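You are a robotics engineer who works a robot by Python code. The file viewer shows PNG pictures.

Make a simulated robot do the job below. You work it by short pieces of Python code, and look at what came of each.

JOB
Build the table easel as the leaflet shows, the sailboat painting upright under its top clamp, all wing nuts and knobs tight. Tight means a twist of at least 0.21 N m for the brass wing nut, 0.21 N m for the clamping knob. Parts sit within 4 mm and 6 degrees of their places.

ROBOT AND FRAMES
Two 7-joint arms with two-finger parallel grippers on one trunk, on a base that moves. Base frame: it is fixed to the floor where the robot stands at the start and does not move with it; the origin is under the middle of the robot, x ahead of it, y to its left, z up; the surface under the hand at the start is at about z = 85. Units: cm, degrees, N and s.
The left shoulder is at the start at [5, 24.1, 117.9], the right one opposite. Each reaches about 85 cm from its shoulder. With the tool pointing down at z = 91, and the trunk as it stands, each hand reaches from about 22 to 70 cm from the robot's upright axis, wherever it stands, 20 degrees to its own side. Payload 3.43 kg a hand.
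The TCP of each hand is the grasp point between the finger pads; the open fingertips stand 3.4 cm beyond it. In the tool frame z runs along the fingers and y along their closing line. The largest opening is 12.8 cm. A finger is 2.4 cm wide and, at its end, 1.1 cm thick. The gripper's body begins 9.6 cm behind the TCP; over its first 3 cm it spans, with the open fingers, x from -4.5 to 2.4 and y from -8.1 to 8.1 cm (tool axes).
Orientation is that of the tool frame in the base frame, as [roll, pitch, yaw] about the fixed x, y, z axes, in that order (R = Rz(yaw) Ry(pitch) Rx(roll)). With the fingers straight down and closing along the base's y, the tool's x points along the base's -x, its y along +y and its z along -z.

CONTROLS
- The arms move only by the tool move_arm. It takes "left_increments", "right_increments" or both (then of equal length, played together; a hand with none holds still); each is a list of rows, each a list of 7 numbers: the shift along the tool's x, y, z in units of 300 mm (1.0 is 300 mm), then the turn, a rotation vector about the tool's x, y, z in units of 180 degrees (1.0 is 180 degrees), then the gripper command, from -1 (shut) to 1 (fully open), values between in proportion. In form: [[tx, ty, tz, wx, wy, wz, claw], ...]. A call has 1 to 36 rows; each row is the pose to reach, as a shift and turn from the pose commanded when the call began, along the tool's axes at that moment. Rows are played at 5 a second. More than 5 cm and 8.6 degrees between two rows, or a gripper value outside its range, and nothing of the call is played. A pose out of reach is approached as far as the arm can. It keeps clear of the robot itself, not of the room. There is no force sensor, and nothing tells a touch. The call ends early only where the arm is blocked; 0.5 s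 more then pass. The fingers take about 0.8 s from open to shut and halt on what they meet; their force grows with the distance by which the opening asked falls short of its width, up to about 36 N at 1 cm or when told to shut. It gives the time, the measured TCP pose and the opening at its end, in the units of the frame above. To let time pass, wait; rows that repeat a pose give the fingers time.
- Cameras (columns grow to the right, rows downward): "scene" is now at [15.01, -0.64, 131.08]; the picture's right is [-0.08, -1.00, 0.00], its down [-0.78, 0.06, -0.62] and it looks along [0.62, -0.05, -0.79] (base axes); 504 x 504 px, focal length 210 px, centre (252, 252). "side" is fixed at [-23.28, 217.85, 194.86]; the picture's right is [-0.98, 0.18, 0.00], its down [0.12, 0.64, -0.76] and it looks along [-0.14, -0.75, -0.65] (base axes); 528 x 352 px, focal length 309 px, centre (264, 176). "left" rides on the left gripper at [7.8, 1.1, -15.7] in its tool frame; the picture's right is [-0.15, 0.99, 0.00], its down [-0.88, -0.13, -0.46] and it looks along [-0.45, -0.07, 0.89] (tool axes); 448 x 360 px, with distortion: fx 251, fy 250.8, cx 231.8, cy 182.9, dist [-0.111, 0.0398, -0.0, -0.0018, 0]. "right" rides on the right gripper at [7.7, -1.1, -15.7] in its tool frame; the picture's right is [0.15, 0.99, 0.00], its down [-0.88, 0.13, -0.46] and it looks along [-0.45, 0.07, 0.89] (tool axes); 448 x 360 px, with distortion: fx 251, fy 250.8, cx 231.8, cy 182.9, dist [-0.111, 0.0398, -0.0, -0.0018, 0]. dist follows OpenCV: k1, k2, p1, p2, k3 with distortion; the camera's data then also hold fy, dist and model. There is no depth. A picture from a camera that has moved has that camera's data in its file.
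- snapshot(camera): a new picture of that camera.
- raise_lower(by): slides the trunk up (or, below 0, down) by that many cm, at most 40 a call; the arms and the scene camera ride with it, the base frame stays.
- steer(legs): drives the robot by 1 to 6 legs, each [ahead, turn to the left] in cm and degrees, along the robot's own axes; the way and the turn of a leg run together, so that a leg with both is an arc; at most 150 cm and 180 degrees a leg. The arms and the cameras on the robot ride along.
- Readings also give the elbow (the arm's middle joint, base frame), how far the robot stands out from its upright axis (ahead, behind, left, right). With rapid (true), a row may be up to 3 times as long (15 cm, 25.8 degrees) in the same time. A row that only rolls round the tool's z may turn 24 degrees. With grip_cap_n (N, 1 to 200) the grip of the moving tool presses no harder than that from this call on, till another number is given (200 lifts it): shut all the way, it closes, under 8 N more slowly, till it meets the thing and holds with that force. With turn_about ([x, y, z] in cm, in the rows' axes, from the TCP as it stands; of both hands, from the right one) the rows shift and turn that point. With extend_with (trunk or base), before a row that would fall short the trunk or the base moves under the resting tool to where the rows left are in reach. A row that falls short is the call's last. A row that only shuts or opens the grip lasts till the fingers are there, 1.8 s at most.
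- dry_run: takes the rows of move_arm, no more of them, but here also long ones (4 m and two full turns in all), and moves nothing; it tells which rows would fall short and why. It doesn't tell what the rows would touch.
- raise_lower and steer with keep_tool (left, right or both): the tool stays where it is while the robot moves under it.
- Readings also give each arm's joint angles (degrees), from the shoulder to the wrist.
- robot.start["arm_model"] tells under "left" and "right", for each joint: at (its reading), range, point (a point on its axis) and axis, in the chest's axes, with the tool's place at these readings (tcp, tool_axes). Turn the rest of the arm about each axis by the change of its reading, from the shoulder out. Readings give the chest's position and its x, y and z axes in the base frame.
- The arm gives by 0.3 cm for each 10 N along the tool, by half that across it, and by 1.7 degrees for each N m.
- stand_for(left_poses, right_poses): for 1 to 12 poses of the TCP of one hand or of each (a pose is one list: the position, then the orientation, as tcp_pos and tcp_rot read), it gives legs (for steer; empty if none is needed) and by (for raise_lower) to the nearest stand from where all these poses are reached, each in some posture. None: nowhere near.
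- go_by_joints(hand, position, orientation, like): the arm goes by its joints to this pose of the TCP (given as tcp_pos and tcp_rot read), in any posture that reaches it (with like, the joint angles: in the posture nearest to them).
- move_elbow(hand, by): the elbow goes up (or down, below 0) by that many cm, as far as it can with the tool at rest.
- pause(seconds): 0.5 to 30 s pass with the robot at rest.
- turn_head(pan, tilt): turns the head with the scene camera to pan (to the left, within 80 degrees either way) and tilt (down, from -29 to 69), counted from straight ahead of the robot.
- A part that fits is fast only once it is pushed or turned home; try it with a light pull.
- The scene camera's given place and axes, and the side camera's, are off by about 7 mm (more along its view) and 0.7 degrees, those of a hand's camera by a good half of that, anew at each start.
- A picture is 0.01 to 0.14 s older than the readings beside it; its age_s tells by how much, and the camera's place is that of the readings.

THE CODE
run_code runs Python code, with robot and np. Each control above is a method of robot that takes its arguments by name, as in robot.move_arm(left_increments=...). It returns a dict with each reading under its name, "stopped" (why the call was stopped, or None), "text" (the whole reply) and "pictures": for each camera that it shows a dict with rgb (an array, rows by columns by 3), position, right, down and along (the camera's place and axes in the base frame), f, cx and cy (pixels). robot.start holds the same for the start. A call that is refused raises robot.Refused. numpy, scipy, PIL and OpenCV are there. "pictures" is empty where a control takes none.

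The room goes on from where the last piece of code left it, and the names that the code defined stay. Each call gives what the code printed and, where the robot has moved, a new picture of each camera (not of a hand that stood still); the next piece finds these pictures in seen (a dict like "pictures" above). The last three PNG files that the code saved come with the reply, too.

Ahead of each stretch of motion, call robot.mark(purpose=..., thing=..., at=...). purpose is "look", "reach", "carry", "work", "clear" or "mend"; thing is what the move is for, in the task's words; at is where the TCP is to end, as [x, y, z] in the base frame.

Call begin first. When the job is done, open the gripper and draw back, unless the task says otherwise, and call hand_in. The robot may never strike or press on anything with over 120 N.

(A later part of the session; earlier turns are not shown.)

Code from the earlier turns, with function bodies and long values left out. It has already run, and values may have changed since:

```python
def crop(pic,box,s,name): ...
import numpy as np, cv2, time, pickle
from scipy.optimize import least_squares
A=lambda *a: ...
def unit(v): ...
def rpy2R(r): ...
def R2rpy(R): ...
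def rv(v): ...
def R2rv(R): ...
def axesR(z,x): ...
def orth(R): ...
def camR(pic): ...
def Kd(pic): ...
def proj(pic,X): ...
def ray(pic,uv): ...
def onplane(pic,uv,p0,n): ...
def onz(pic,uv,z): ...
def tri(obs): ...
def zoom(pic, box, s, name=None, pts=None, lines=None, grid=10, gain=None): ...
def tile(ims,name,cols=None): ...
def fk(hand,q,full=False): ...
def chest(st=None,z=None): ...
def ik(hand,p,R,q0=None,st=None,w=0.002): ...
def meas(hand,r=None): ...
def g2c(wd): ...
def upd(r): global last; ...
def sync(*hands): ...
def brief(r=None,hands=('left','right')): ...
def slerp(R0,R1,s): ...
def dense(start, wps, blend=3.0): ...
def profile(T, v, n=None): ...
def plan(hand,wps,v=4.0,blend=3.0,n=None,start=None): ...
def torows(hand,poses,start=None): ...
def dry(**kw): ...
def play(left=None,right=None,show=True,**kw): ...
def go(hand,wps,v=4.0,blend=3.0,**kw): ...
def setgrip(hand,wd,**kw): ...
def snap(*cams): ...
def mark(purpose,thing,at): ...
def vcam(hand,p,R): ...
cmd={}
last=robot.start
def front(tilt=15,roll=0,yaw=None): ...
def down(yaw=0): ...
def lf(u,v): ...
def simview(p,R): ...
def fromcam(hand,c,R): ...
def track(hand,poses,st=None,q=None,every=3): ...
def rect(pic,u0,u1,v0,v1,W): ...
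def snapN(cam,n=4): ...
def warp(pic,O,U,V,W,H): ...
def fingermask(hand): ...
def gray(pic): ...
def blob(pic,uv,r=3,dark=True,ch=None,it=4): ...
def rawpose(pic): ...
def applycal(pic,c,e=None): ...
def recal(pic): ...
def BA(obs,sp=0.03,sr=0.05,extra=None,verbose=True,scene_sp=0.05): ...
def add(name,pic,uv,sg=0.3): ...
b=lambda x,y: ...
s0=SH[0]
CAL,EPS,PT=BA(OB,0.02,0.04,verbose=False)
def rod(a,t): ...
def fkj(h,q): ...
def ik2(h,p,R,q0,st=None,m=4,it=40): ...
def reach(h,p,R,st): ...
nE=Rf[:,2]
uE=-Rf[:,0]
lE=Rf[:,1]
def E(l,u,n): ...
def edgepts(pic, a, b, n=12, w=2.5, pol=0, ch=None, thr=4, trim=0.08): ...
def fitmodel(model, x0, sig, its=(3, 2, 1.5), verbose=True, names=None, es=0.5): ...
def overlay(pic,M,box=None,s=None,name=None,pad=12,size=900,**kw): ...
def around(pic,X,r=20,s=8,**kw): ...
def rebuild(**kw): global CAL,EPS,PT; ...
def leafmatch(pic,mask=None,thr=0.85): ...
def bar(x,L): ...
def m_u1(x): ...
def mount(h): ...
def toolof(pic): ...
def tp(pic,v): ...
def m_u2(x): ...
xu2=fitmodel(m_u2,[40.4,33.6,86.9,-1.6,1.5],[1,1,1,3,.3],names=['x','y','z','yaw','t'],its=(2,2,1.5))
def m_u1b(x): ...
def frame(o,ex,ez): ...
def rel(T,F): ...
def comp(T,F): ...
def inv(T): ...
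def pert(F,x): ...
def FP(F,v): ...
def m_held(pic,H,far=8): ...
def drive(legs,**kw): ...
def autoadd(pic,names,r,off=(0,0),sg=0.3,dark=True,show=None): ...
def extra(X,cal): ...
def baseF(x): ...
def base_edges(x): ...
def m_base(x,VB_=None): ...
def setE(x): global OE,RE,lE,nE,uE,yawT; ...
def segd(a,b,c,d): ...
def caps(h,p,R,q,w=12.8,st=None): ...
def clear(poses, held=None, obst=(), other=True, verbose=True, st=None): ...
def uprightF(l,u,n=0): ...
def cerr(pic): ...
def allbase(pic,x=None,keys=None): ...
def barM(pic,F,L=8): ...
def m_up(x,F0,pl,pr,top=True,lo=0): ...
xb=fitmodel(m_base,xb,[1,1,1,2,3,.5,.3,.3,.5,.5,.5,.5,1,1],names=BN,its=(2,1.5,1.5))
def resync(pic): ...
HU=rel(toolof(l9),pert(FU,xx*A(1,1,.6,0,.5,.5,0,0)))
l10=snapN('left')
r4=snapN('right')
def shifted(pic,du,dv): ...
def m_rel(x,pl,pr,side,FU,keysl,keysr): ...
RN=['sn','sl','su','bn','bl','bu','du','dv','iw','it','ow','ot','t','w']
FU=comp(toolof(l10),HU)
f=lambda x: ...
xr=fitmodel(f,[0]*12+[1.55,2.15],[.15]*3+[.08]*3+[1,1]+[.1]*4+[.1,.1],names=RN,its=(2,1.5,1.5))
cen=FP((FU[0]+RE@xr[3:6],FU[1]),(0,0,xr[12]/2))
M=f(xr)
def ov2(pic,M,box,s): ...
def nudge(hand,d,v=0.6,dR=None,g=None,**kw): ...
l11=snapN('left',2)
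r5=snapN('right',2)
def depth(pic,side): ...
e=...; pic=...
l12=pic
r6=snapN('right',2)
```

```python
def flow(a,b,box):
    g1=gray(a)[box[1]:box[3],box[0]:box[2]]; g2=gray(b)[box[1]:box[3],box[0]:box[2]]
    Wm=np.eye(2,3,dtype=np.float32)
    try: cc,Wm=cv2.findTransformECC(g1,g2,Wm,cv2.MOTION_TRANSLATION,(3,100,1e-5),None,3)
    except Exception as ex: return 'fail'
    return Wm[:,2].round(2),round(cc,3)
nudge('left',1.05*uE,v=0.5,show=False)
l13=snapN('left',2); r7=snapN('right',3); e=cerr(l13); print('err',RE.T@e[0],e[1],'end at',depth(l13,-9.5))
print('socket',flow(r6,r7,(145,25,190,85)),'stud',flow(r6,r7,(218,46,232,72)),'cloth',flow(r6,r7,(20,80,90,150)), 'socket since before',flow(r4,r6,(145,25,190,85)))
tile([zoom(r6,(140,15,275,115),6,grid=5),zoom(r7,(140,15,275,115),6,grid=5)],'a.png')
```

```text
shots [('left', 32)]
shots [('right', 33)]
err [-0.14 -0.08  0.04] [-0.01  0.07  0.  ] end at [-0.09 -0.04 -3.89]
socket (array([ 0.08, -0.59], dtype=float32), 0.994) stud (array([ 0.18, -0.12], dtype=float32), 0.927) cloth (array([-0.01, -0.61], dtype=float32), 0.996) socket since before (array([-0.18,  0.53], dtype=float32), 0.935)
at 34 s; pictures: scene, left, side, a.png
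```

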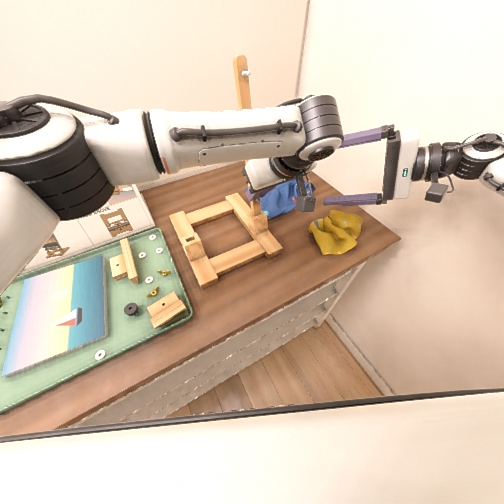

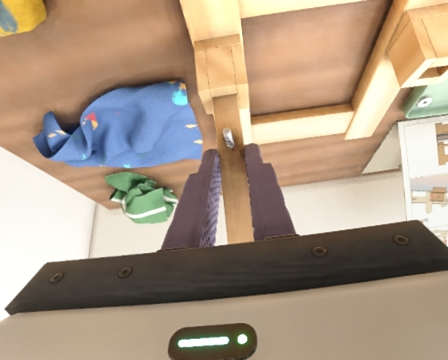

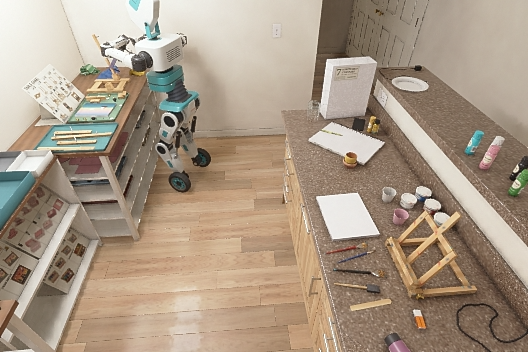

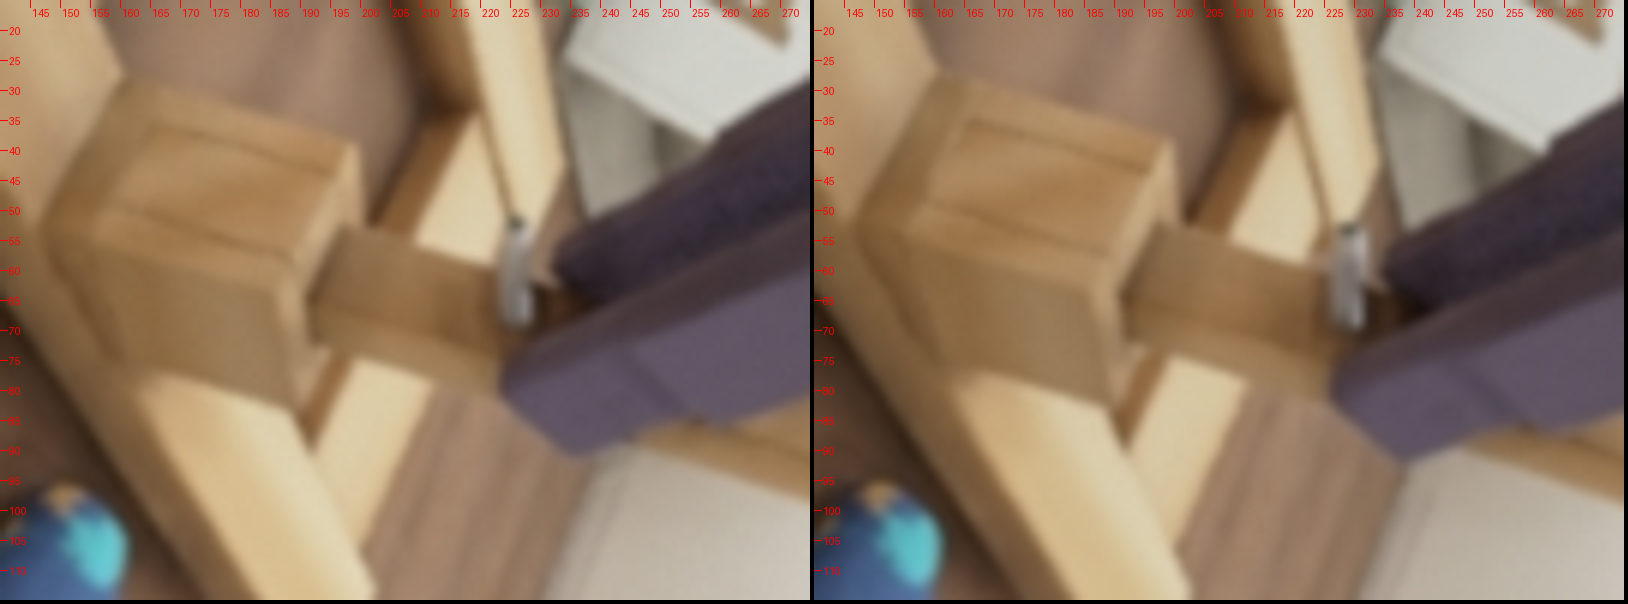

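```python
mark('work','first upright',cmd['left'][0]-0.45*uE)
nudge('left',-0.45*uE+0.06*nE+0.04*lE,v=0.4,show=False)
p,R=cmd['left']
mark('clear','first upright',p-7*R[:,2])
ps=[(p,R,5.5)]*3+plan('left',[(p-7*R[:,2],R,6)],v=3,start=(p,R,5.5))
play(left=ps)
l14=snapN('left'); r8=snapN('right'); s7=snapN('scene')
F=uprightF(-9.5,-4.2)
overlay(l14,allbase(l14)+barM(l14,F,30),box=(120,0,340,250),s=4,name='a.png')
overlay(r8,barM(r8,F,36),box=(130,0,448,180),s=4,name='b.png')
# reach for the second upright
xu2=fitmodel(m_u2,xu2,[1,1,1,3,.3],names=['x','y','z','yaw','t'],its=(2,2,1.5))
o,d,s_=bar(xu2,0)
for tl in (20,25,30,35,40):
    R2=axesR(-d*np.sin(np.radians(tl))+A(0,0,-1)*np.cos(np.radians(tl)),-d); tip=o+9.7*d+A(0,0,-0.7)
    print(tl,[ik2('left',tip-3.4*R2[:,2]+A(0,0,h),R2,[90,80,-100,50,90,-100,-10],m=2) for h in(0,8)])
```

```text
t 37.6 stopped None base [3.76, -19.24, -30.0] chest z 117.97
  left [ 46.17 -52.04 105.88] [179.7, 38.4, 173.7] w 5.99 q [100.8, -10.6, -90.9, 72.7, 64.0, -101.1, 103.3] err(tool) [-0.04 -0.17 -0.26] [-0.13 -0.33  0.17]
shots [('left', 34)]
shots [('right', 35)]
shots [('scene', 36)]
fit x=40.48(0.06) y=33.69(0.05) z=87.12(0.08) yaw=-1.80(0.05) t=1.52(0.05)
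  res 13e:-0.2 13e:-0.0 13e:0.5 0e:0.1 0e:0.2 0e:-0.1 0e:0.0 0e:-0.1 2e:0.2 2e:-0.0 2e:-0.3 2e:0.1
20 [(array([  89.14,  104.73, -101.54,   70.24,   92.15,  -98.29,   -6.56]), 0.01, array([ 30.23,  28.61, 117.66])), (array([  89.32,  105.9 ,  -86.1 ,   71.4 ,   86.84, -113.  ,   -6.71]), 0.0, array([ 29.67,  28.8 , 118.18]))]
25 [(array([  87.47,   99.67, -102.85,   63.73,   93.64, -101.19,   -8.45]), 0.01, array([ 32.76,  27.62, 117.67])), (array([  73.68,  101.9 ,  -77.44,   65.51,   90.89, -113.  ,   -8.42]), 0.01, array([ 31.93,  27.92, 119.65]))]
30 [(array([  85.35,   94.28, -104.42,   56.42,   95.41, -103.86,  -11.01]), 0.01, array([ 35.34,  26.32, 117.51])), (array([  46.27,   98.69,  -57.86,   59.07,   95.51, -113.  ,  -10.93]), 0.01, array([ 34.39,  26.69, 120.82]))]
35 [(array([  82.4 ,   88.32, -106.14,   47.85,   97.59, -106.4 ,  -14.53]), 0.0, array([ 38.01,  24.63, 117.05])), (array([   2.61,   98.06,  -23.45,   51.92,  101.11, -113.  ,  -14.4 ]), 0.02, array([ 37.03,  25.05, 121.62]))]
40 [(array([  78.13,   81.47, -107.71,   37.33,  100.08, -109.06,  -19.45]), 0.01, array([ 40.74,  22.4 , 116.05])), (array([ 116.82,   80.06, -145.  ,   36.6 ,  101.6 , -113.  ,  -22.09]), 2.47, array([ 42.12,  21.14, 119.31]))]
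at 38 s; pictures: scene, left, side, a.png, b.png
```

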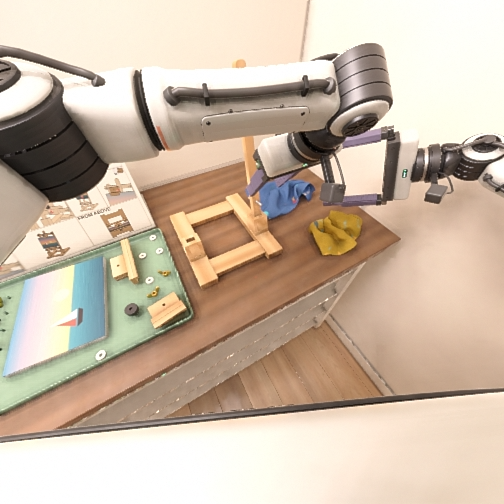

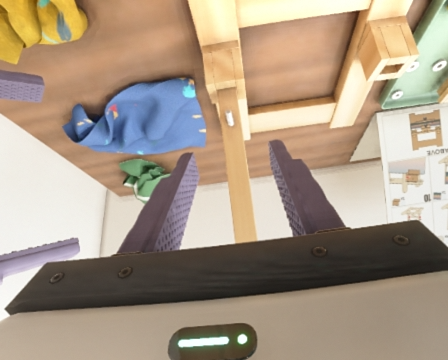

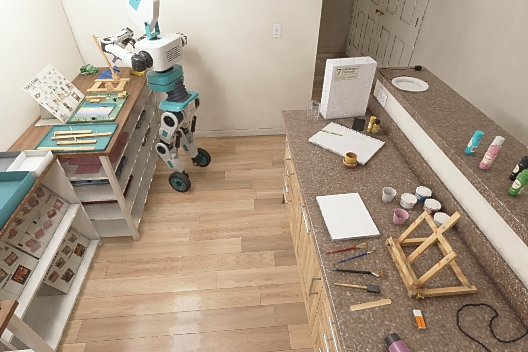

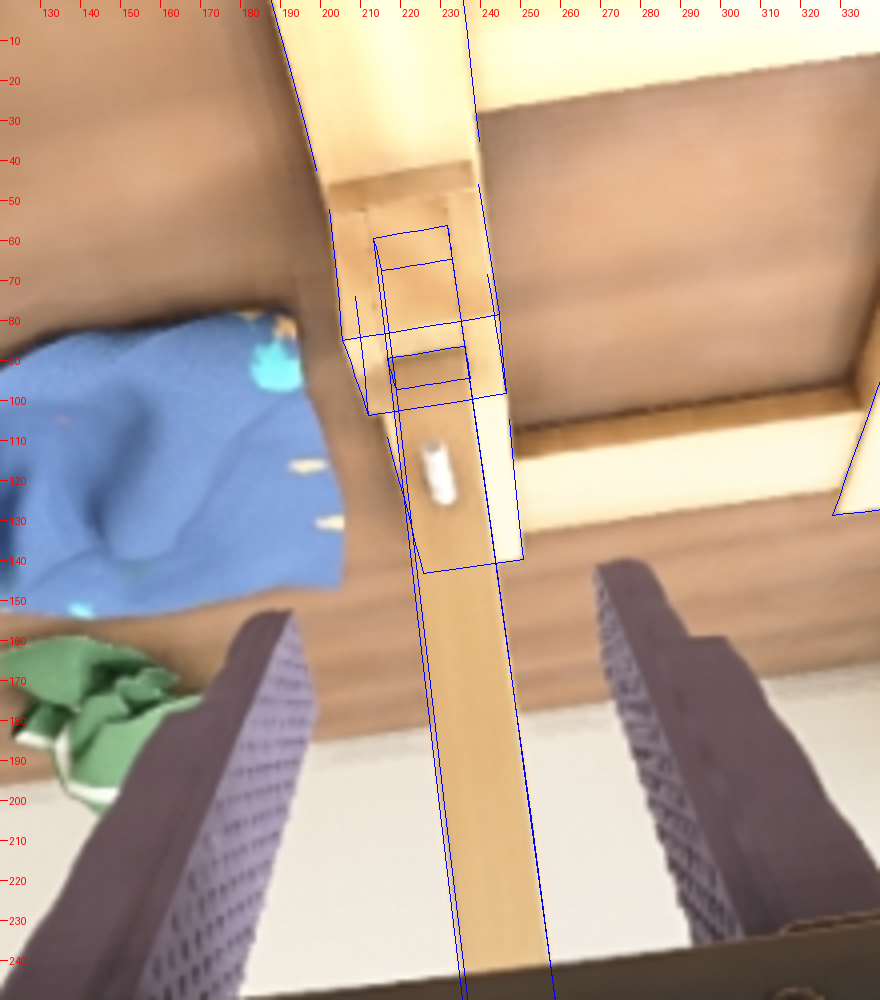

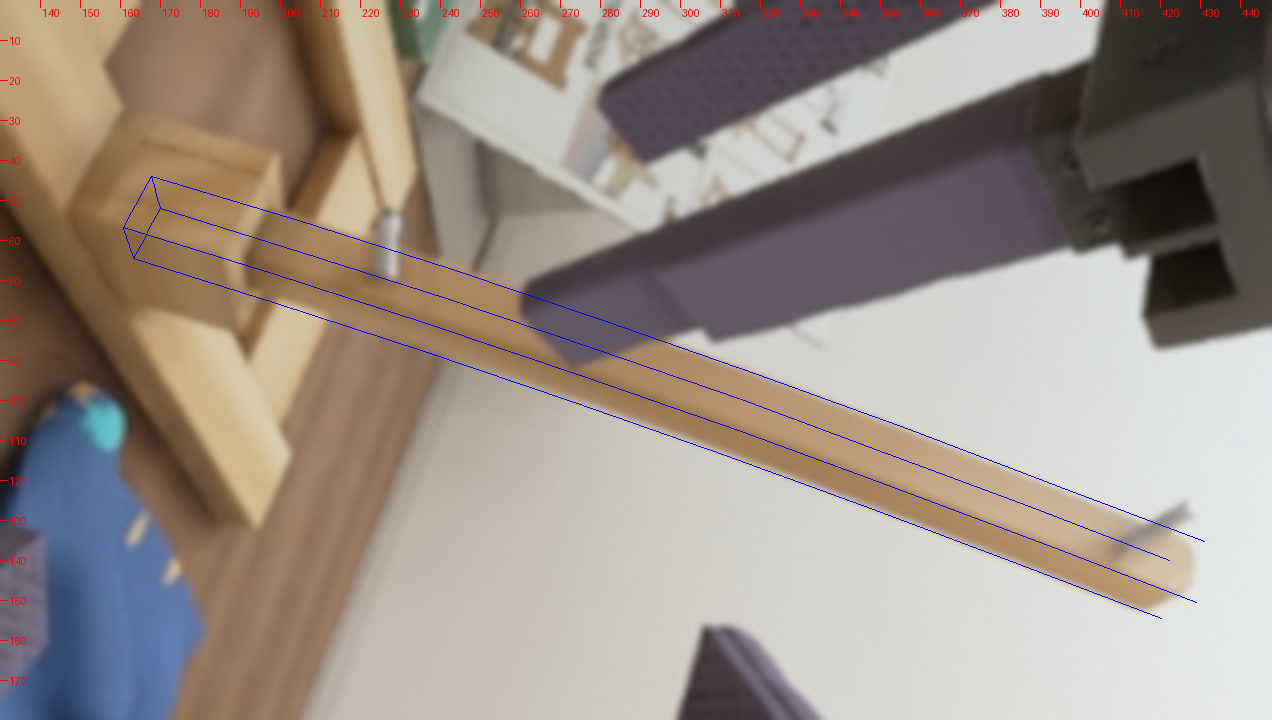

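```python
def tiltgrasp(d,tl): return axesR(-d*np.sin(np.radians(tl))+A(0,0,-1)*np.cos(np.radians(tl)),-d)
resync(l14)
R2=tiltgrasp(d,28); tip=o+9.7*d; tip[2]=85.62+0.22+1.15*np.sin(np.radians(28)); g2=tip-3.4*R2[:,2]; print(g2)
pre=(g2+A(-1.0,0,7),tiltgrasp(d,18),6)
ps=plan('left',[(A(45,-35,106),front(58,0,-10)),(A(49,5,103),front(85,0,-8)),pre],v=4.8,blend=15)
OBST=[('uprR',E(-9.5,0,0),E(-9.5,32,0),1.5)]
clear({'left':ps},obst=OBST); print(dry(left=ps))
mark('reach','second upright',g2)
play(left=ps)
l15=snapN('left'); print(cerr(l15))
zoom(l15,(0,0,448,270),3,'a.png',grid=20)
```

```text
[51.77 33.33 89.38]
rows 20 ik {'left': 0.01} closest [((4.0, 0), ('left', 'finger', 'uprR')), ((7.4, 19), ('left', 'finger', 'table')), ((8.6, 0), ('Lfinger', 'Rfinger')), ((8.9, 0), ('Lbody', 'Rfinger')), ((12.2, 0), ('left', 'body', 'uprR')), ((12.2, 4), ('left', 'fore', 'head'))]
   left q end [  83.  109.  -85.   75.   91. -107.   -6.] min [  83.   -7.  -90.   75.   65. -108.   -6.] max [ 101.  115.  -71.  140.   99. -100.  112.]
every row is in reach
t 42.7 stopped None base [3.76, -19.24, -30.0] chest z 118.02
  left [50.35 33.3  95.84] [179.8, -18.1, 178.2] w 5.99 q [76.7, 109.7, -82.9, 76.0, 93.9, -103.8, -5.5] err(tool) [ 0.23 -0.05  0.64] [-0.2  0.1  0. ]
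shots [('left', 37)]
(array([-0.35, -0.04, -0.45]), array([-0.07,  0.19,  0.11]))
at 43 s; pictures: scene, left, side, a.png
```

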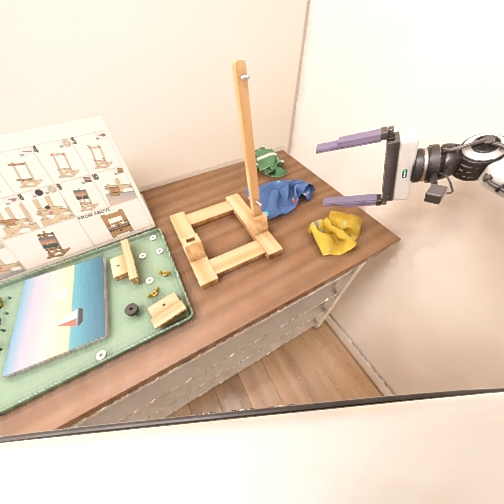

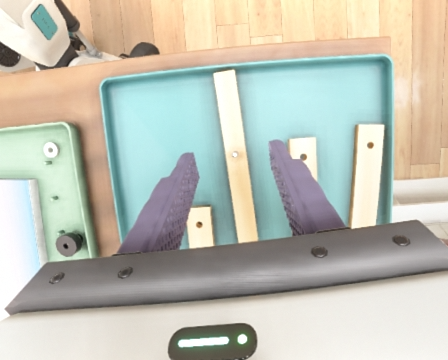

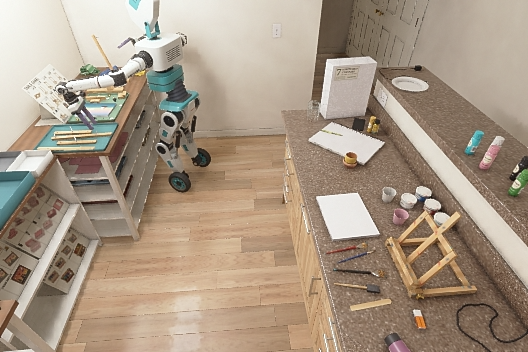

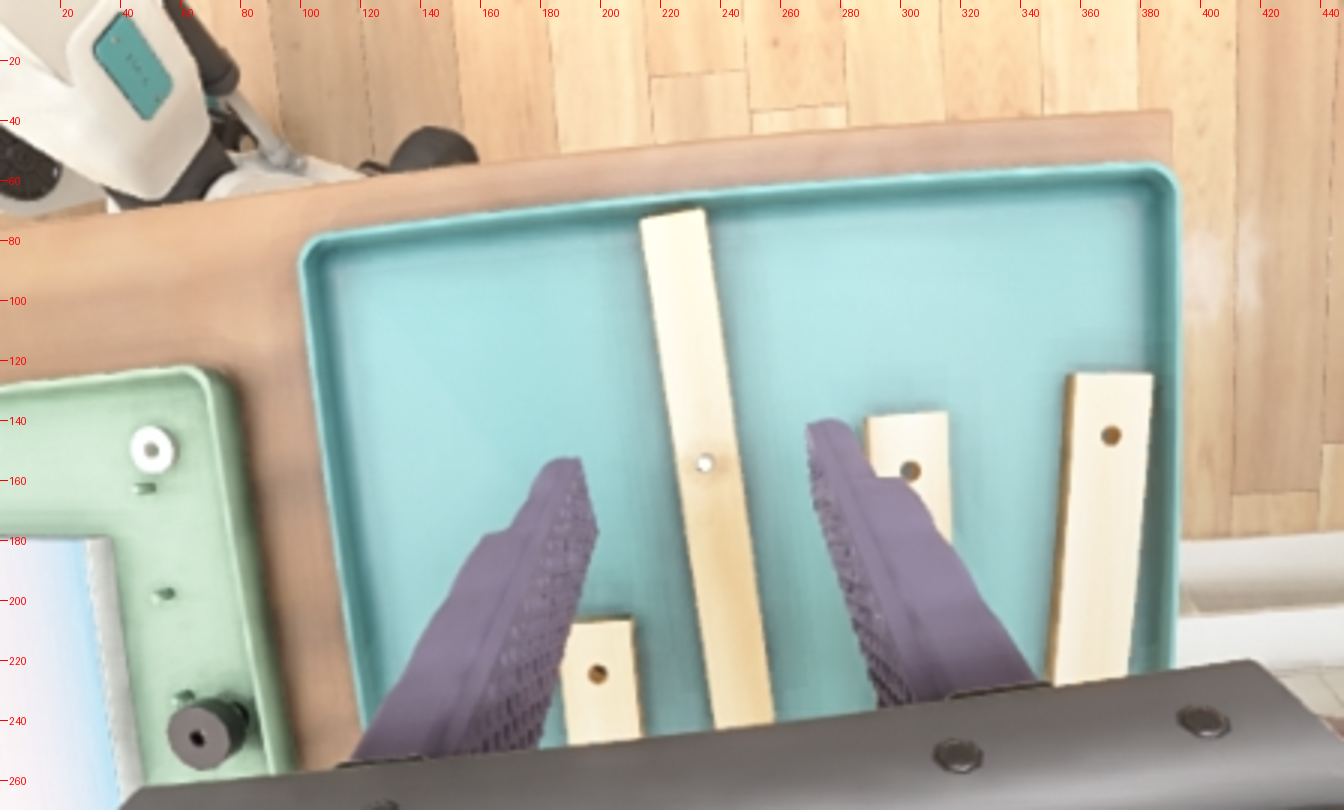

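```python
src6=r'''
PAIRS={'left':[],'right':[]}
def learn(pic,verbose=True):
    # keep the estimate of the commanded pose true: fit one rigid offset to all free-air readings
    h=pic['cam']; PAIRS[h].append([cmd[h],toolof(pic)]); PAIRS[h]=PAIRS[h][-14:]; c0=cmd[h][0]
    def ap(x,T): Rd=rv(x[3:]); return c0+Rd@(T[0]-c0)+x[:3],Rd@T[1]
    def f(x): return np.concatenate([np.r_[(ap(x,c)[0]-m[0])/0.1,R2rv(m[1].T@ap(x,c)[1])/0.15] for c,m in PAIRS[h]])
    x=least_squares(f,np.zeros(6),loss='soft_l1').x
    for pr in PAIRS[h]: pr[0]=ap(x,pr[0])
    cmd[h]=ap(x,cmd[h]); e=cerr(pic)
    if verbose: print('learn',x,'err now',e[0],e[1])
def comp_err(pic,T,k=1.0):
    # target that makes up for the present tracking error
    h=pic['cam']; p,R=toolof(pic); return T[0]-k*(p-cmd[h][0]), slerp(T[1],T[1]@R.T@cmd[h][1],k)
'''
open('lib6.py','w').write(src6); exec(src6)
PAIRS['left'].append([toolof(l14),toolof(l14)]); learn(l15); learn(r8)
ims=autoadd(l15,['mastH1','xBH1'],6,sg=0.25)+autoadd(l15,['w1','k1'],4)
add('xAH1',l15,blob(l15,(199.3,224.6),6),0.25); add('xAH1',s0,blob(s0,(141.9,241),2.2))
ims+=autoadd(l14,['w4','w6'],2.5)+autoadd(l11,['w6'],3)
for k in ('k2','ch','lh','w2','w3','w4','w5','w6'): ims+=autoadd(s7,[k],2.0) if k in('k2','ch','lh','w2','w3') else []
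tile(ims,'a.png',10)
rebuild(extra=extra)
def m_u2b(x):
    o,d,s=bar(x,36); w=1.09
    return m_u2(x)+[('e',l15,o+w*s,o+w*s+15*d),('e',l15,o-w*s,o-w*s+15*d),('e',l15,o+w*s,o-w*s,dict(n=5,trim=.2))]
xu2=fitmodel(m_u2b,xu2,[1,1,1,3,.3],names=['x','y','z','yaw','t'],its=(3,2,1.5))
for n in ('mastH1','mastH2','xBH1','xBH2','xAH1','xAH2','w1','k1'): print(n,PT[n])
print('stud',onz(l15,blob(l15,(235,154.5),3,dark=False),xu2[2]+2.4))
```

```text
learn [-0.28 -0.03 -0.37 -0.19  0.12  0.12] err now [-0.07 -0.01 -0.08] [-0.28  0.07  0.16]
learn [-0.17  0.32  0.1  -0.23  0.16  0.26] err now [0. 0. 0.] [ 0. -0.  0.]
left [ 0.18  0.24 -0.24  0.15 -0.68  0.17] +- [0.04 0.04 0.05 0.07 0.06 0.04]
right [0.59 0.36 0.62 0.07 0.11 0.06] +- [0.07 0.08 0.08 0.1  0.09 0.06]
scene [-0.24 -0.02 -0.62 -0.27 -0.37  0.39] +- [0.07 0.09 0.06 0.08 0.06 0.04]
  0 scene 15 rms 0.19 worst xBH1 0.5 eps [0.01 0.   0.01 0.   0.01 0.  ]
  2 left 27 rms 0.2 worst xBH1 0.7 eps [ 0.    0.    0.01 -0.01  0.01  0.04]
  4 left 33 rms 0.1 worst w6 0.2 eps [-0.02  0.02  0.01 -0.08 -0.04 -0.03]
  6 left 26 rms 0.08 worst lf26 0.2 eps [ 0.06  0.01  0.02 -0.02  0.05  0.04]
  10 left 16 rms 0.1 worst lf33 0.2 eps [ 0.01 -0.   -0.01  0.02  0.05 -0.01]
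  11 scene 43 rms 0.19 worst bFRib 0.5 eps [ 0.01  0.01 -0.01 -0.01  0.   -0.01]
  12 right 15 rms 0.27 worst bFRi 0.4 eps [ 0.    0.02  0.   -0.09  0.01 -0.01]
  13 left 5 rms 0.18 worst nB 0.4 eps [-0.    0.01 -0.01 -0.02 -0.01  0.01]
  14 scene 42 rms 0.17 worst xBH1 0.7 eps [ 0.    0.01  0.01 -0.    0.01 -0.01]
  15 left 5 rms 0.04 worst mastH2 0.1 eps [-0.    0.01  0.   -0.02 -0.   -0.01]
  17 left 9 rms 0.18 worst k1 0.2 eps [-0.04 -0.03  0.01  0.1  -0.07 -0.02]
  19 scene 25 rms 0.19 worst bFRi 0.5 eps [-0.01 -0.   -0.01 -0.   -0.01  0.01]
  20 left 1 rms 0.38 worst lf33 0.4 eps [-0.01 -0.01 -0.01  0.02 -0.04  0.01]
  21 right 9 rms 0.19 worst w4 0.3 eps [-0.01 -0.    0.01  0.01 -0.08 -0.  ]
  22 left 2 rms 0.2 worst w4 0.2 eps [ 0.   -0.01 -0.01  0.04  0.02 -0.02]
  23 right 2 rms 0.21 worst lf9 0.2 eps [ 0.01 -0.   -0.01  0.04  0.06  0.02]
  27 left 1 rms 0.38 worst w6 0.4 eps [-0.01 -0.    0.01  0.   -0.03 -0.02]
  34 left 2 rms 0.26 worst w6 0.3 eps [ 0.01  0.01 -0.   -0.03  0.03  0.03]
  36 scene 5 rms 0.1 worst w3 0.1 eps [-0.01 -0.02 -0.    0.01 -0.01  0.01]
  37 left 5 rms 0.35 worst xBH1 0.8 eps [ 0.01 -0.01 -0.01  0.02  0.01 -0.01]
fit x=40.53(0.02) y=33.69(0.01) z=87.07(0.03) yaw=-1.83(0.04) t=1.52(0.05)
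  res 13e:-0.2 13e:-0.0 13e:0.4 0e:0.1 0e:0.2 0e:-0.1 0e:0.0 0e:-0.0 2e:0.1 2e:-0.0 2e:-0.3 2e:0.0 37e:-0.0 37e:0.1 37e:-0.0
mastH1 [50.59 47.8  86.49]
mastH2 [75.22 43.52 86.48]
xBH1 [50.71 40.32 86.72]
xBH2 [69.52 38.62 86.71]
xAH1 [56.15 27.98 86.63]
xAH2 [75.06 26.06 86.71]
w1 [44.66 11.76 86.06]
k1 [56.11 11.81 87.88]
stud [49.03 33.42 89.47]
at 43 s; pictures: a.png
```

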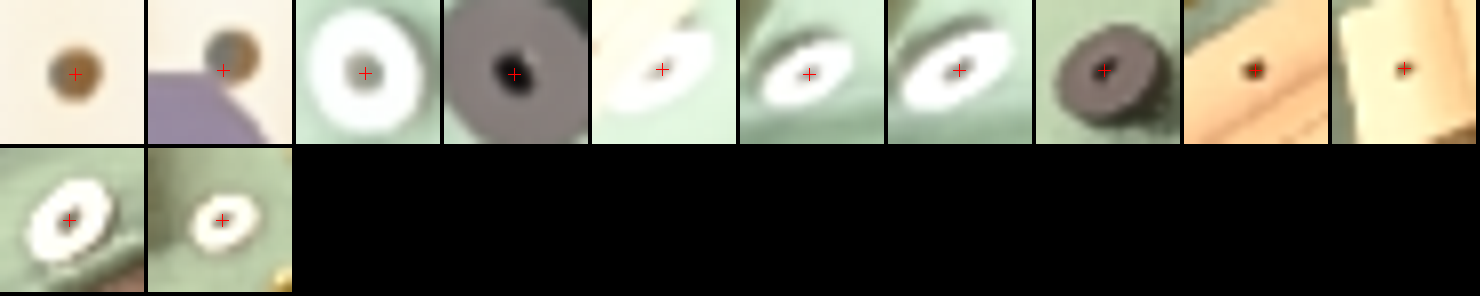

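```python
add('xBH1',l15,(303.4,156.5),0.3); rebuild(extra=extra,verbose=False); print(CAL['left'])
xu2=fitmodel(m_u2b,xu2,[1,1,1,3,.3],names=['x','y','z','yaw','t'],its=(2,1.5))
o,d,s_=bar(xu2,0); ZT=xu2[2]-1.52; print('tray floor',ZT)
R2=tiltgrasp(d,28); tip=o+9.7*d; tip[2]=ZT+0.25+1.15*np.sin(np.radians(28)); g2=tip-3.4*R2[:,2]
T=comp_err(l15,(g2,R2),0.7)
mark('reach','second upright',g2)
ps=plan('left',[(T[0]+A(0,0,2.5),T[1],4),(T[0],T[1],4)],v=2.2,blend=2); print(dry(left=ps))
play(left=ps+[(T[0],T[1],0)])
l16=snapN('left'); print(cerr(l16))
HU=rel(toolof(l16),frame(xu2[:3],-d,(0,0,-1))); print(HU[0])
x=fitmodel(lambda x:m_held(l16,pert(HU,x)),np.zeros(6),[.3,.3,.02,.1,.1,1]); HU=pert(HU,x); print(HU[0],R2rv(HU[1]))
overlay(l16,m_held(l16,HU),box=(150,0,320,250),s=4,name='a.png')
```

```text
[ 0.15  0.26 -0.25  0.17 -0.65  0.17]
fit x=40.54(0.02) y=33.67(0.01) z=87.11(0.03) yaw=-1.80(0.04) t=1.50(0.05)
  res 13e:-0.2 13e:-0.0 13e:0.4 0e:0.1 0e:0.2 0e:-0.1 0e:-0.0 0e:-0.3 2e:0.2 2e:0.0 2e:-0.3 2e:-0.2 37e:-0.1 37e:0.0 37e:0.1
tray floor 85.58976890131764
every row is in reach
t 45.0 stopped None base [3.76, -19.24, -30.0] chest z 118.02
  left [51.81 33.42 89.45] [-179.7, -28.2, 178.5] w 2.12 q [70.4, 95.9, -91.4, 58.5, 98.1, -101.0, -10.4] err(tool) [0.08 0.09 0.03] [ 0.24  0.25 -0.15]
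shots [('left', 38)]
(array([0.02, 0.12, 0.04]), array([ 0.13,  0.2 , -0.12]))
[ 8.9  -0.05  7.45]
fit 0=-0.10(0.02) 1=0.12(0.02) 2=-0.00(0.02) 3=0.00(0.10) 4=0.00(0.10) 5=0.00(0.23)
  res 38e:0.0 38e:-0.0 38e:0.0
[8.81 0.07 7.4 ] [ -0.27 -28.15   0.32]
at 45 s; pictures: scene, left, side, a.png
```

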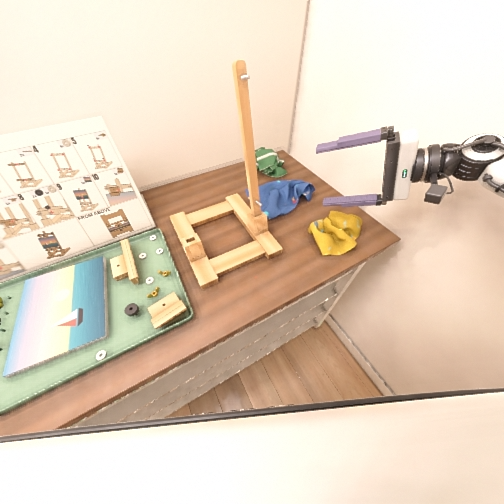

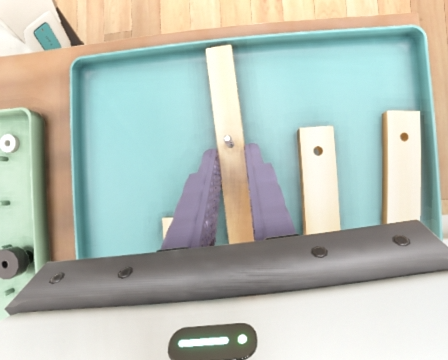

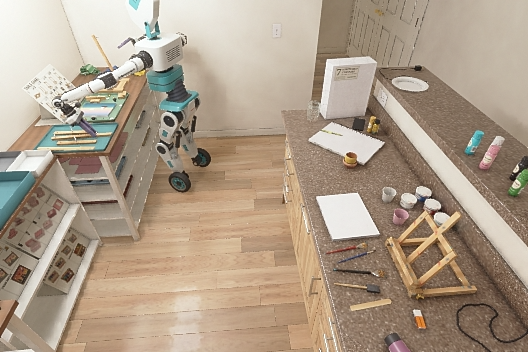

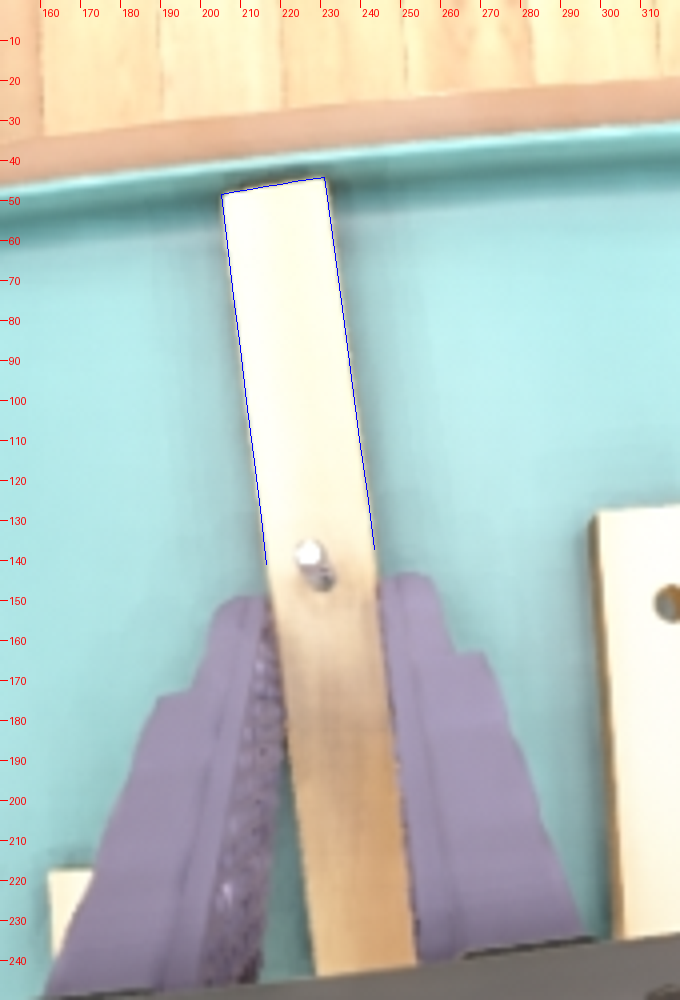

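```python
heldU={'left':[(FP(HU,(0,0,.75)),FP(HU,(-36,0,.75)),1.4)]}
OBST=[('uprR',E(-9.5,0,0),E(-9.5,32,0),1.5),('sockL',E(9.5,-1,0),E(9.5,-4,0),2.5)]+[('leaf',lf(u,0),lf(u,1),1) for u in (0,.25,.5,.75,1)]
p,R=cmd['left']; T=comp(uprightF(9.5,1.5),inv(HU)); print(T[0])
ps=plan('left',[(p+A(0,0,5),tiltgrasp(d,26)),(A(50,24,103),front(85,0,-3)),(A(50,-12,108),front(45,0,-6)),(T[0]+3*uE,T[1]),T],v=4.5,blend=8)
Rr=front(20,90,49); pr=fromcam('right',(25,-69.5,108),Rr)
psr=plan('right',[(pr,Rr)],v=1.5)
clear({'left':ps,'right':psr},heldU,OBST); print(dry(left=ps)); print(dry(right=psr))
mark('carry','second upright',comp(uprightF(9.5,-4.2),inv(HU))[0])
play(left=ps,right=psr)
l17=snapN('left'); r9=snapN('right'); learn(l17); learn(r9)
FU=comp(toolof(l17),HU)
overlay(l17,allbase(l17)+barM(l17,FU),box=(150,0,300,120),s=6,name='a.png')
overlay(r9,allbase(r9)+barM(r9,FU,30),box=(120,0,448,220),s=4,name='b.png')
```

```text
[ 53.42 -33.62 105.28]
rows 21 ik {'left': 3.96, 'right': 0.01} closest [((-1.4, 20), ('left', 'held', 'sockL')), ((1.2, 0), ('left', 'held', 'table')), ((2.3, 0), ('left', 'finger', 'table')), ((6.7, 0), ('right', 'fore', 'wall')), ((6.7, 0), ('right', 'wrist', 'wall')), ((8.8, 20), ('left', 'finger', 'sockL'))]
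   left q end [  96.   25.  -91.  119.   49. -110.  110.] min [  72.   25.  -91.   61.   49. -113.  -10.] max [100. 126. -62. 142.  96. -89. 110.]
   right q end [  59.   58.  -56.   82.  -42.   64. -164.] min [  57.   58.  -56.   82.  -43.   52. -164.] max [  59.   63.  -56.   87.  -42.   64. -158.]
left hand would fall short: row 11, 12, 13, 14, 15, 16, 17, 18, 19, 20, 21 (row 11: joint 4 at its end (1 is at the shoulder); short by 2.9 cm and 3.0 degrees; another posture of the arm reaches the last pose; with extend_with the robot looks for a place from which the rows are in reach)
every row is in reach
t 48.0 stopped None base [3.75, -19.24, -30.0] chest z 117.65
  left [ 49.83   5.4  105.48] [-179.5, 25.4, 175.8] w 2.1 q [89.5, 117.2, -63.9, 143.5, 90.9, -89.2, 52.5] err(tool) [ 4.72 38.38 -6.33] [-1.15 24.43 -1.58]
  right [ 40.93 -63.08 103.75] [109.9, -0.1, 138.8] w 12.78 q [59.7, 57.2, -55.8, 82.0, -42.1, 64.0, -163.1] err(tool) [-0.11  0.14  0.13] [-0.1  -0.15  0.16]
shots [('left', 39)]
shots [('right', 40)]
learn [-0.05  0.06  0.08  0.01  0.07  0.03] err now [-3.47 38.95  0.25] [-1.15 24.45 -1.46]
learn [ 0.05 -0.04 -0.01  0.07 -0.09 -0.06] err now [ 0.04 -0.04 -0.01] [-0.12 -0.06  0.01]
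at 48 s; pictures: scene, right, left, side, a.png, b.png
```

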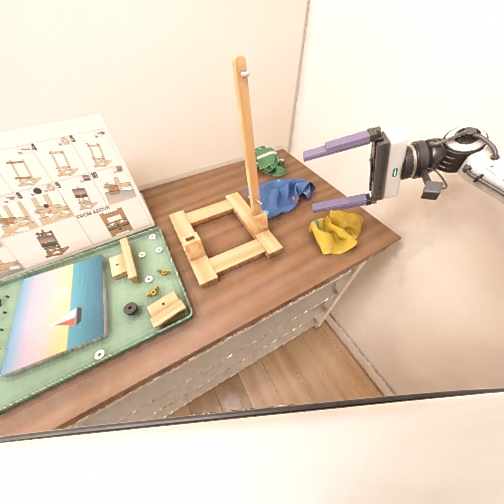

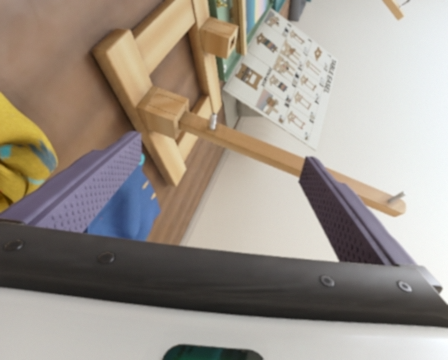

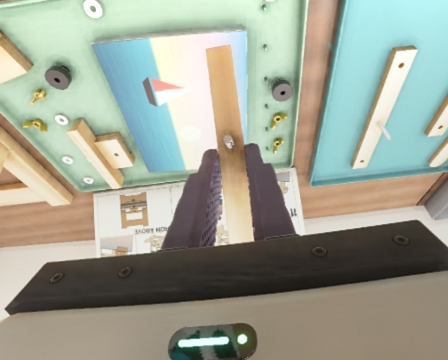

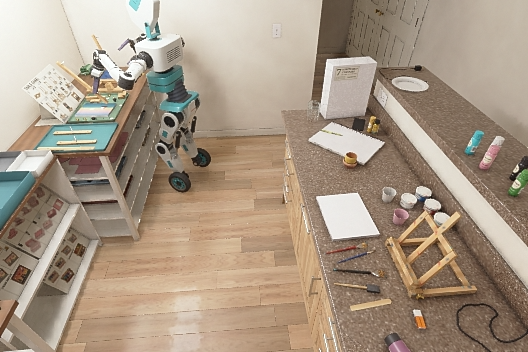

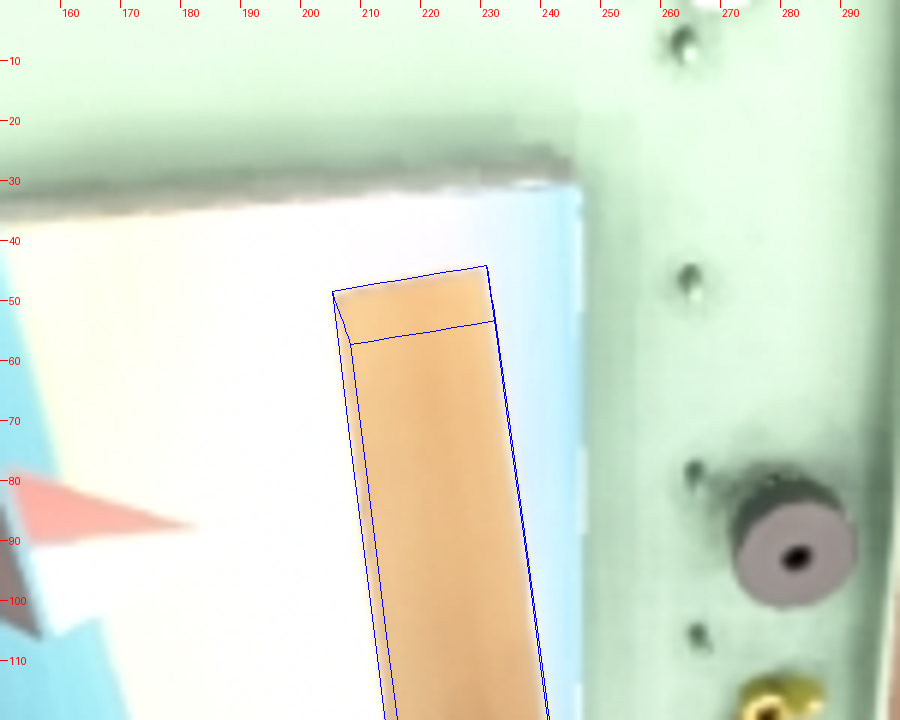

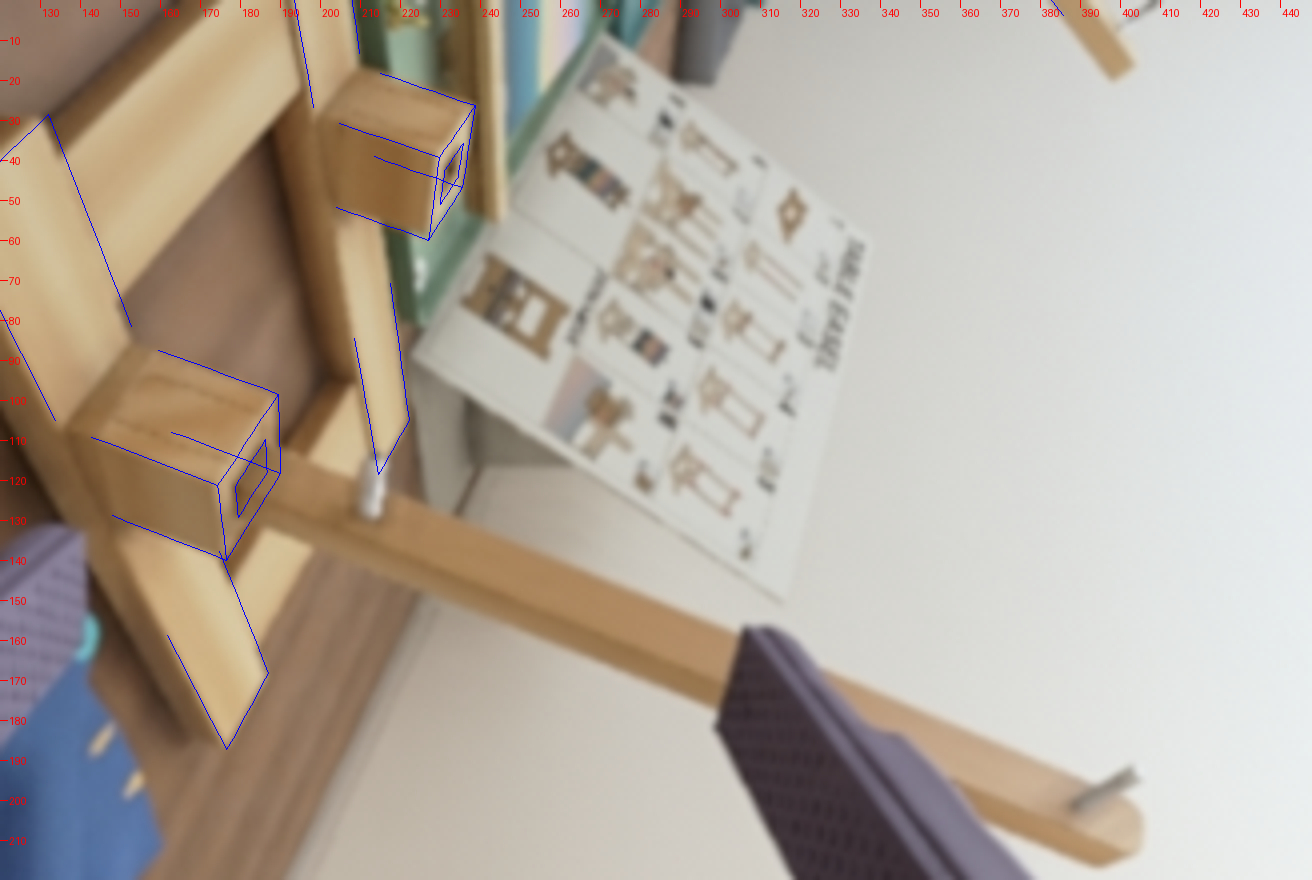

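```python
print(last['text'])
src7=r'''
_play=globals().get('_play',play)
def play(left=None,right=None,check=True,**kw):
    if check:
        for h,ps in (('left',left),('right',right)):
            if ps is not None and len(ps)>3:
                t=dry(**{h:ps})
                if 'every row is in reach' not in t: raise RuntimeError(t)
    r=_play(left=left,right=right,**kw)
    for h,ps in (('left',left),('right',right)):
        if ps is not None:
            p,R=meas(h)
            if r['stopped'] or np.linalg.norm(p-cmd[h][0])>2 or np.linalg.norm(R2rv(R.T@cmd[h][1]))>4:
                print(r['text']); sync(h); PAIRS[h]=[]; raise RuntimeError('the move ended early')
    return r
'''
open('lib7.py','w').write(src7); exec(src7)
resync(l17); PAIRS['left']=[[toolof(l17),toolof(l17)]]
T=comp(uprightF(9.5,2.2),inv(HU))
ps=plan('left',[(A(57,-10,107),front(52,0,-5)),(T[0]+2.5*uE,T[1]),T],v=4.5,blend=8)
clear({'left':ps},heldU,OBST); print(dry(left=ps))
```

```text
clock: 48.0
left_tcp_pos: [49.83, 5.4, 105.48]
left_tcp_rot: [-179.5, 25.4, 175.8]
left_gripper_width: 2.1
left_joint angles: [89.5, 117.2, -63.9, 143.5, 90.9, -89.2, 52.5]
left_elbow: [23.6, 30.04, 118.66]
left hand out of reach, approached as far as the arm can: row 11 (row 11: joint 4 at its end (1 is at the shoulder); short by 3.1 cm and 4.0 degrees)
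right_tcp_pos: [40.93, -63.08, 103.75]
right_tcp_rot: [109.9, -0.1, 138.8]
right_gripper_width: 12.78
right_joint angles: [59.7, 57.2, -55.8, 82.0, -42.1, 64.0, -163.1]
right_elbow: [-2.56, -72.18, 109.58]
left joints allow a turn about the tool's z of: [220.0, -120.0]
right joints allow a turn about the tool's z of: [360.0, -10.0]
trunk travel left (down, up): [-35.0, 5.1]
robot x, y, heading: [3.75, -19.24, -30.0]
stands out: [57.1, 28.0, 59.2, 56.0]
chest position: [3.68, -18.99, 117.65]
chest axes: [[0.8649, -0.502, 0.0001], [0.502, 0.8649, -0.0001], [0.0, 0.0002, 1.0]]
head pan, tilt: [-4.6, 51.8]
rows 12 ik {'left': 0.74} closest [((-0.7, 11), ('left', 'held', 'sockL')), ((7.6, 11), ('left', 'held', 'table')), ((9.5, 11), ('left', 'finger', 'sockL')), ((11.0, 0), ('left', 'held', 'wrist')), ((14.4, 11), ('left', 'body', 'uprR')), ((14.9, 11), ('left', 'finger', 'uprR'))]
   left q end [  93.   25.  -86.  118.   48. -113.  106.] min [  85.   25.  -86.  117.   48. -113.   55.] max [ 95. 112. -62. 142.  90. -90. 106.]
every row is in reach
at 48 s; pictures: scene, side
```

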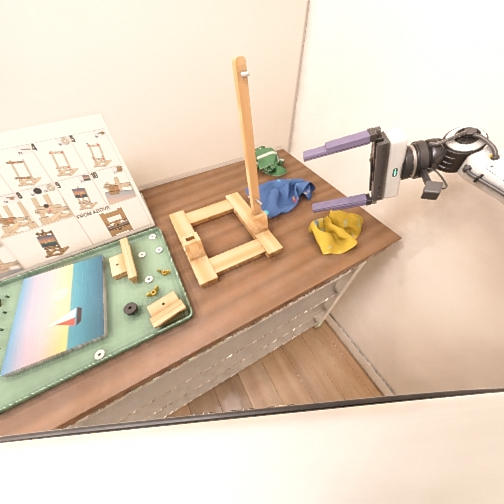

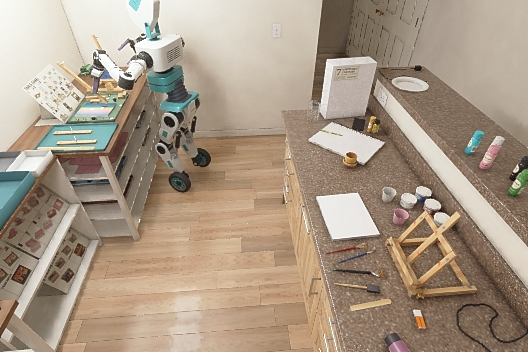

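```python
Tend=comp(uprightF(9.5,-4.7),inv(HU))
print(dry(left=ps+plan('left',[Tend],v=1.5,start=ps[-1])))
mark('carry','second upright',Tend[0])
play(left=ps)
l18=snapN('left'); r10=snapN('right'); learn(l18)
FU=comp(toolof(l18),HU)
overlay(l18,allbase(l18)+barM(l18,FU),box=(170,0,270,90),s=8,name='a.png')
overlay(r10,allbase(r10)+barM(r10,FU,30),box=(190,0,330,100),s=8,name='b.png')
```

```text
every row is in reach
t 48.9 stopped None base [3.75, -19.24, -30.0] chest z 117.65
  left [ 51.62   2.09 105.95] [-179.9, 27.9, 175.4] w 2.1 q [86.7, 108.2, -62.0, 143.5, 86.4, -90.2, 60.5] err(tool) [ 3.62 35.29 -4.65] [-1.32 21.94 -1.14]
clock: 48.9
left_tcp_pos: [51.62, 2.09, 105.95]
left_tcp_rot: [-179.9, 27.9, 175.4]
left_gripper_width: 2.1
left_joint angles: [86.7, 108.2, -62.0, 143.5, 86.4, -90.2, 60.5]
left_elbow: [28.12, 28.94, 118.87]
left hand out of reach, approached as far as the arm can: row 2 (row 2: joint 4 at its end (1 is at the shoulder); short by 1.1 cm and 1.0 degrees)
right_tcp_pos: [40.91, -63.06, 103.76]
right_tcp_rot: [109.9, 0.0, 138.8]
right_gripper_width: 12.78
right_joint angles: [59.7, 57.2, -55.8, 82.1, -42.1, 64.0, -163.1]
right_elbow: [-2.56, -72.18, 109.58]
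left joints allow a turn about the tool's z of: [230.0, -110.0]
trunk travel left (down, up): [-35.0, 5.1]
robot x, y, heading: [3.75, -19.24, -30.0]
stands out: [57.1, 28.0, 60.9, 56.0]
chest position: [3.66, -18.98, 117.65]
chest axes: [[0.8649, -0.502, 0.0004], [0.502, 0.8649, -0.0002], [-0.0002, 0.0003, 1.0]]
head pan, tilt: [-4.6, 51.8]
Traceback (most recent call last):
  File "code42", line 5, in <module>
    play(left=ps)
    ~~~~^^^^^^^^^
RuntimeError: the move ended early
at 49 s; pictures: scene, left, side
```

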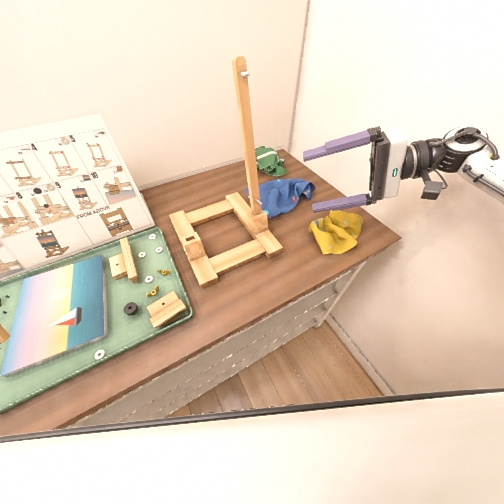

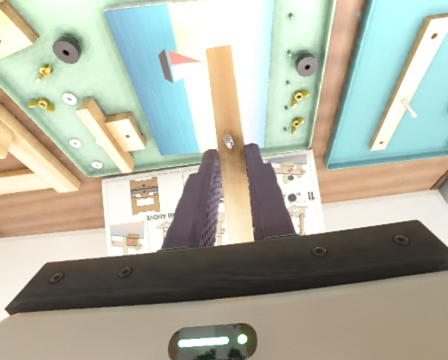

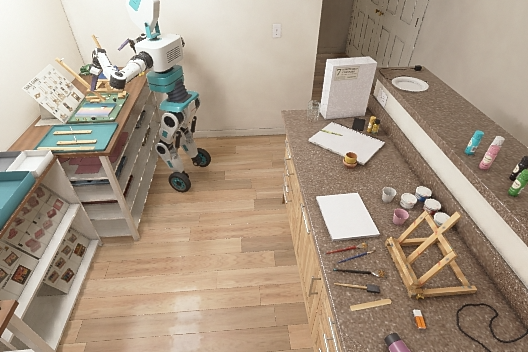

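```python
l18=snapN('left'); resync(l18); PAIRS['left']=[[toolof(l18),toolof(l18)]]
ps=plan('left',[(A(59,-2,106.3),front(58,0,-5)),(A(60,-18,107.5),front(47,0,-6)),(T[0]+2.5*uE,T[1]),T],v=4.2,blend=8)
clear({'left':ps},heldU,OBST); print(dry(left=ps))
q=A(last['left_joint angles'])
for p_,R_,g_ in ps:
    q,e,el=ik2('left',p_,R_,q,m=1); print(e,q.round(0),el.round(0))
```

```text
shots [('left', 41)]
rows 12 ik {'left': 0.02} closest [((-0.7, 11), ('left', 'held', 'sockL')), ((7.6, 11), ('left', 'held', 'table')), ((9.5, 11), ('left', 'finger', 'sockL')), ((11.0, 0), ('left', 'held', 'wrist')), ((14.4, 11), ('left', 'body', 'uprR')), ((14.9, 11), ('left', 'finger', 'uprR'))]
   left q end [  93.   25.  -86.  118.   47. -113.  106.] min [  83.   25.  -86.  117.   47. -113.   61.] max [ 94. 105. -62. 141.  84. -90. 106.]
every row is in reach
0.0 [ 86. 105. -62. 141.  84. -90.  61.] [ 30.  29. 119.]
0.0 [ 84.  99. -63. 138.  79. -91.  63.] [ 33.  27. 119.]
0.0 [ 83.  91. -63. 135.  74. -92.  66.] [ 37.  25. 118.]
0.01 [ 83.  82. -63. 134.  69. -95.  72.] [ 41.  23. 118.]
0.01 [  83.   73.  -64.  134.   63. -100.   78.] [ 44.  19. 117.]
0.0 [  84.   63.  -66.  132.   58. -104.   83.] [ 47.  15. 117.]
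0.0 [  85.   54.  -68.  130.   54. -108.   87.] [ 49.  10. 117.]
0.0 [  86.   46.  -71.  128.   50. -112.   91.] [ 50.   6. 117.]
0.0 [  88.   37.  -75.  124.   49. -114.   95.] [ 51.   1. 117.]
0.01 [  93.   30.  -80.  120.   49. -114.  101.] [ 51.  -3. 119.]
0.02 [  93.   25.  -83.  117.   48. -114.  104.] [ 51.  -6. 119.]
0.0 [  92.   24.  -85.  118.   46. -114.  105.] [ 51.  -6. 119.]
at 49 s; pictures: scene, side
```

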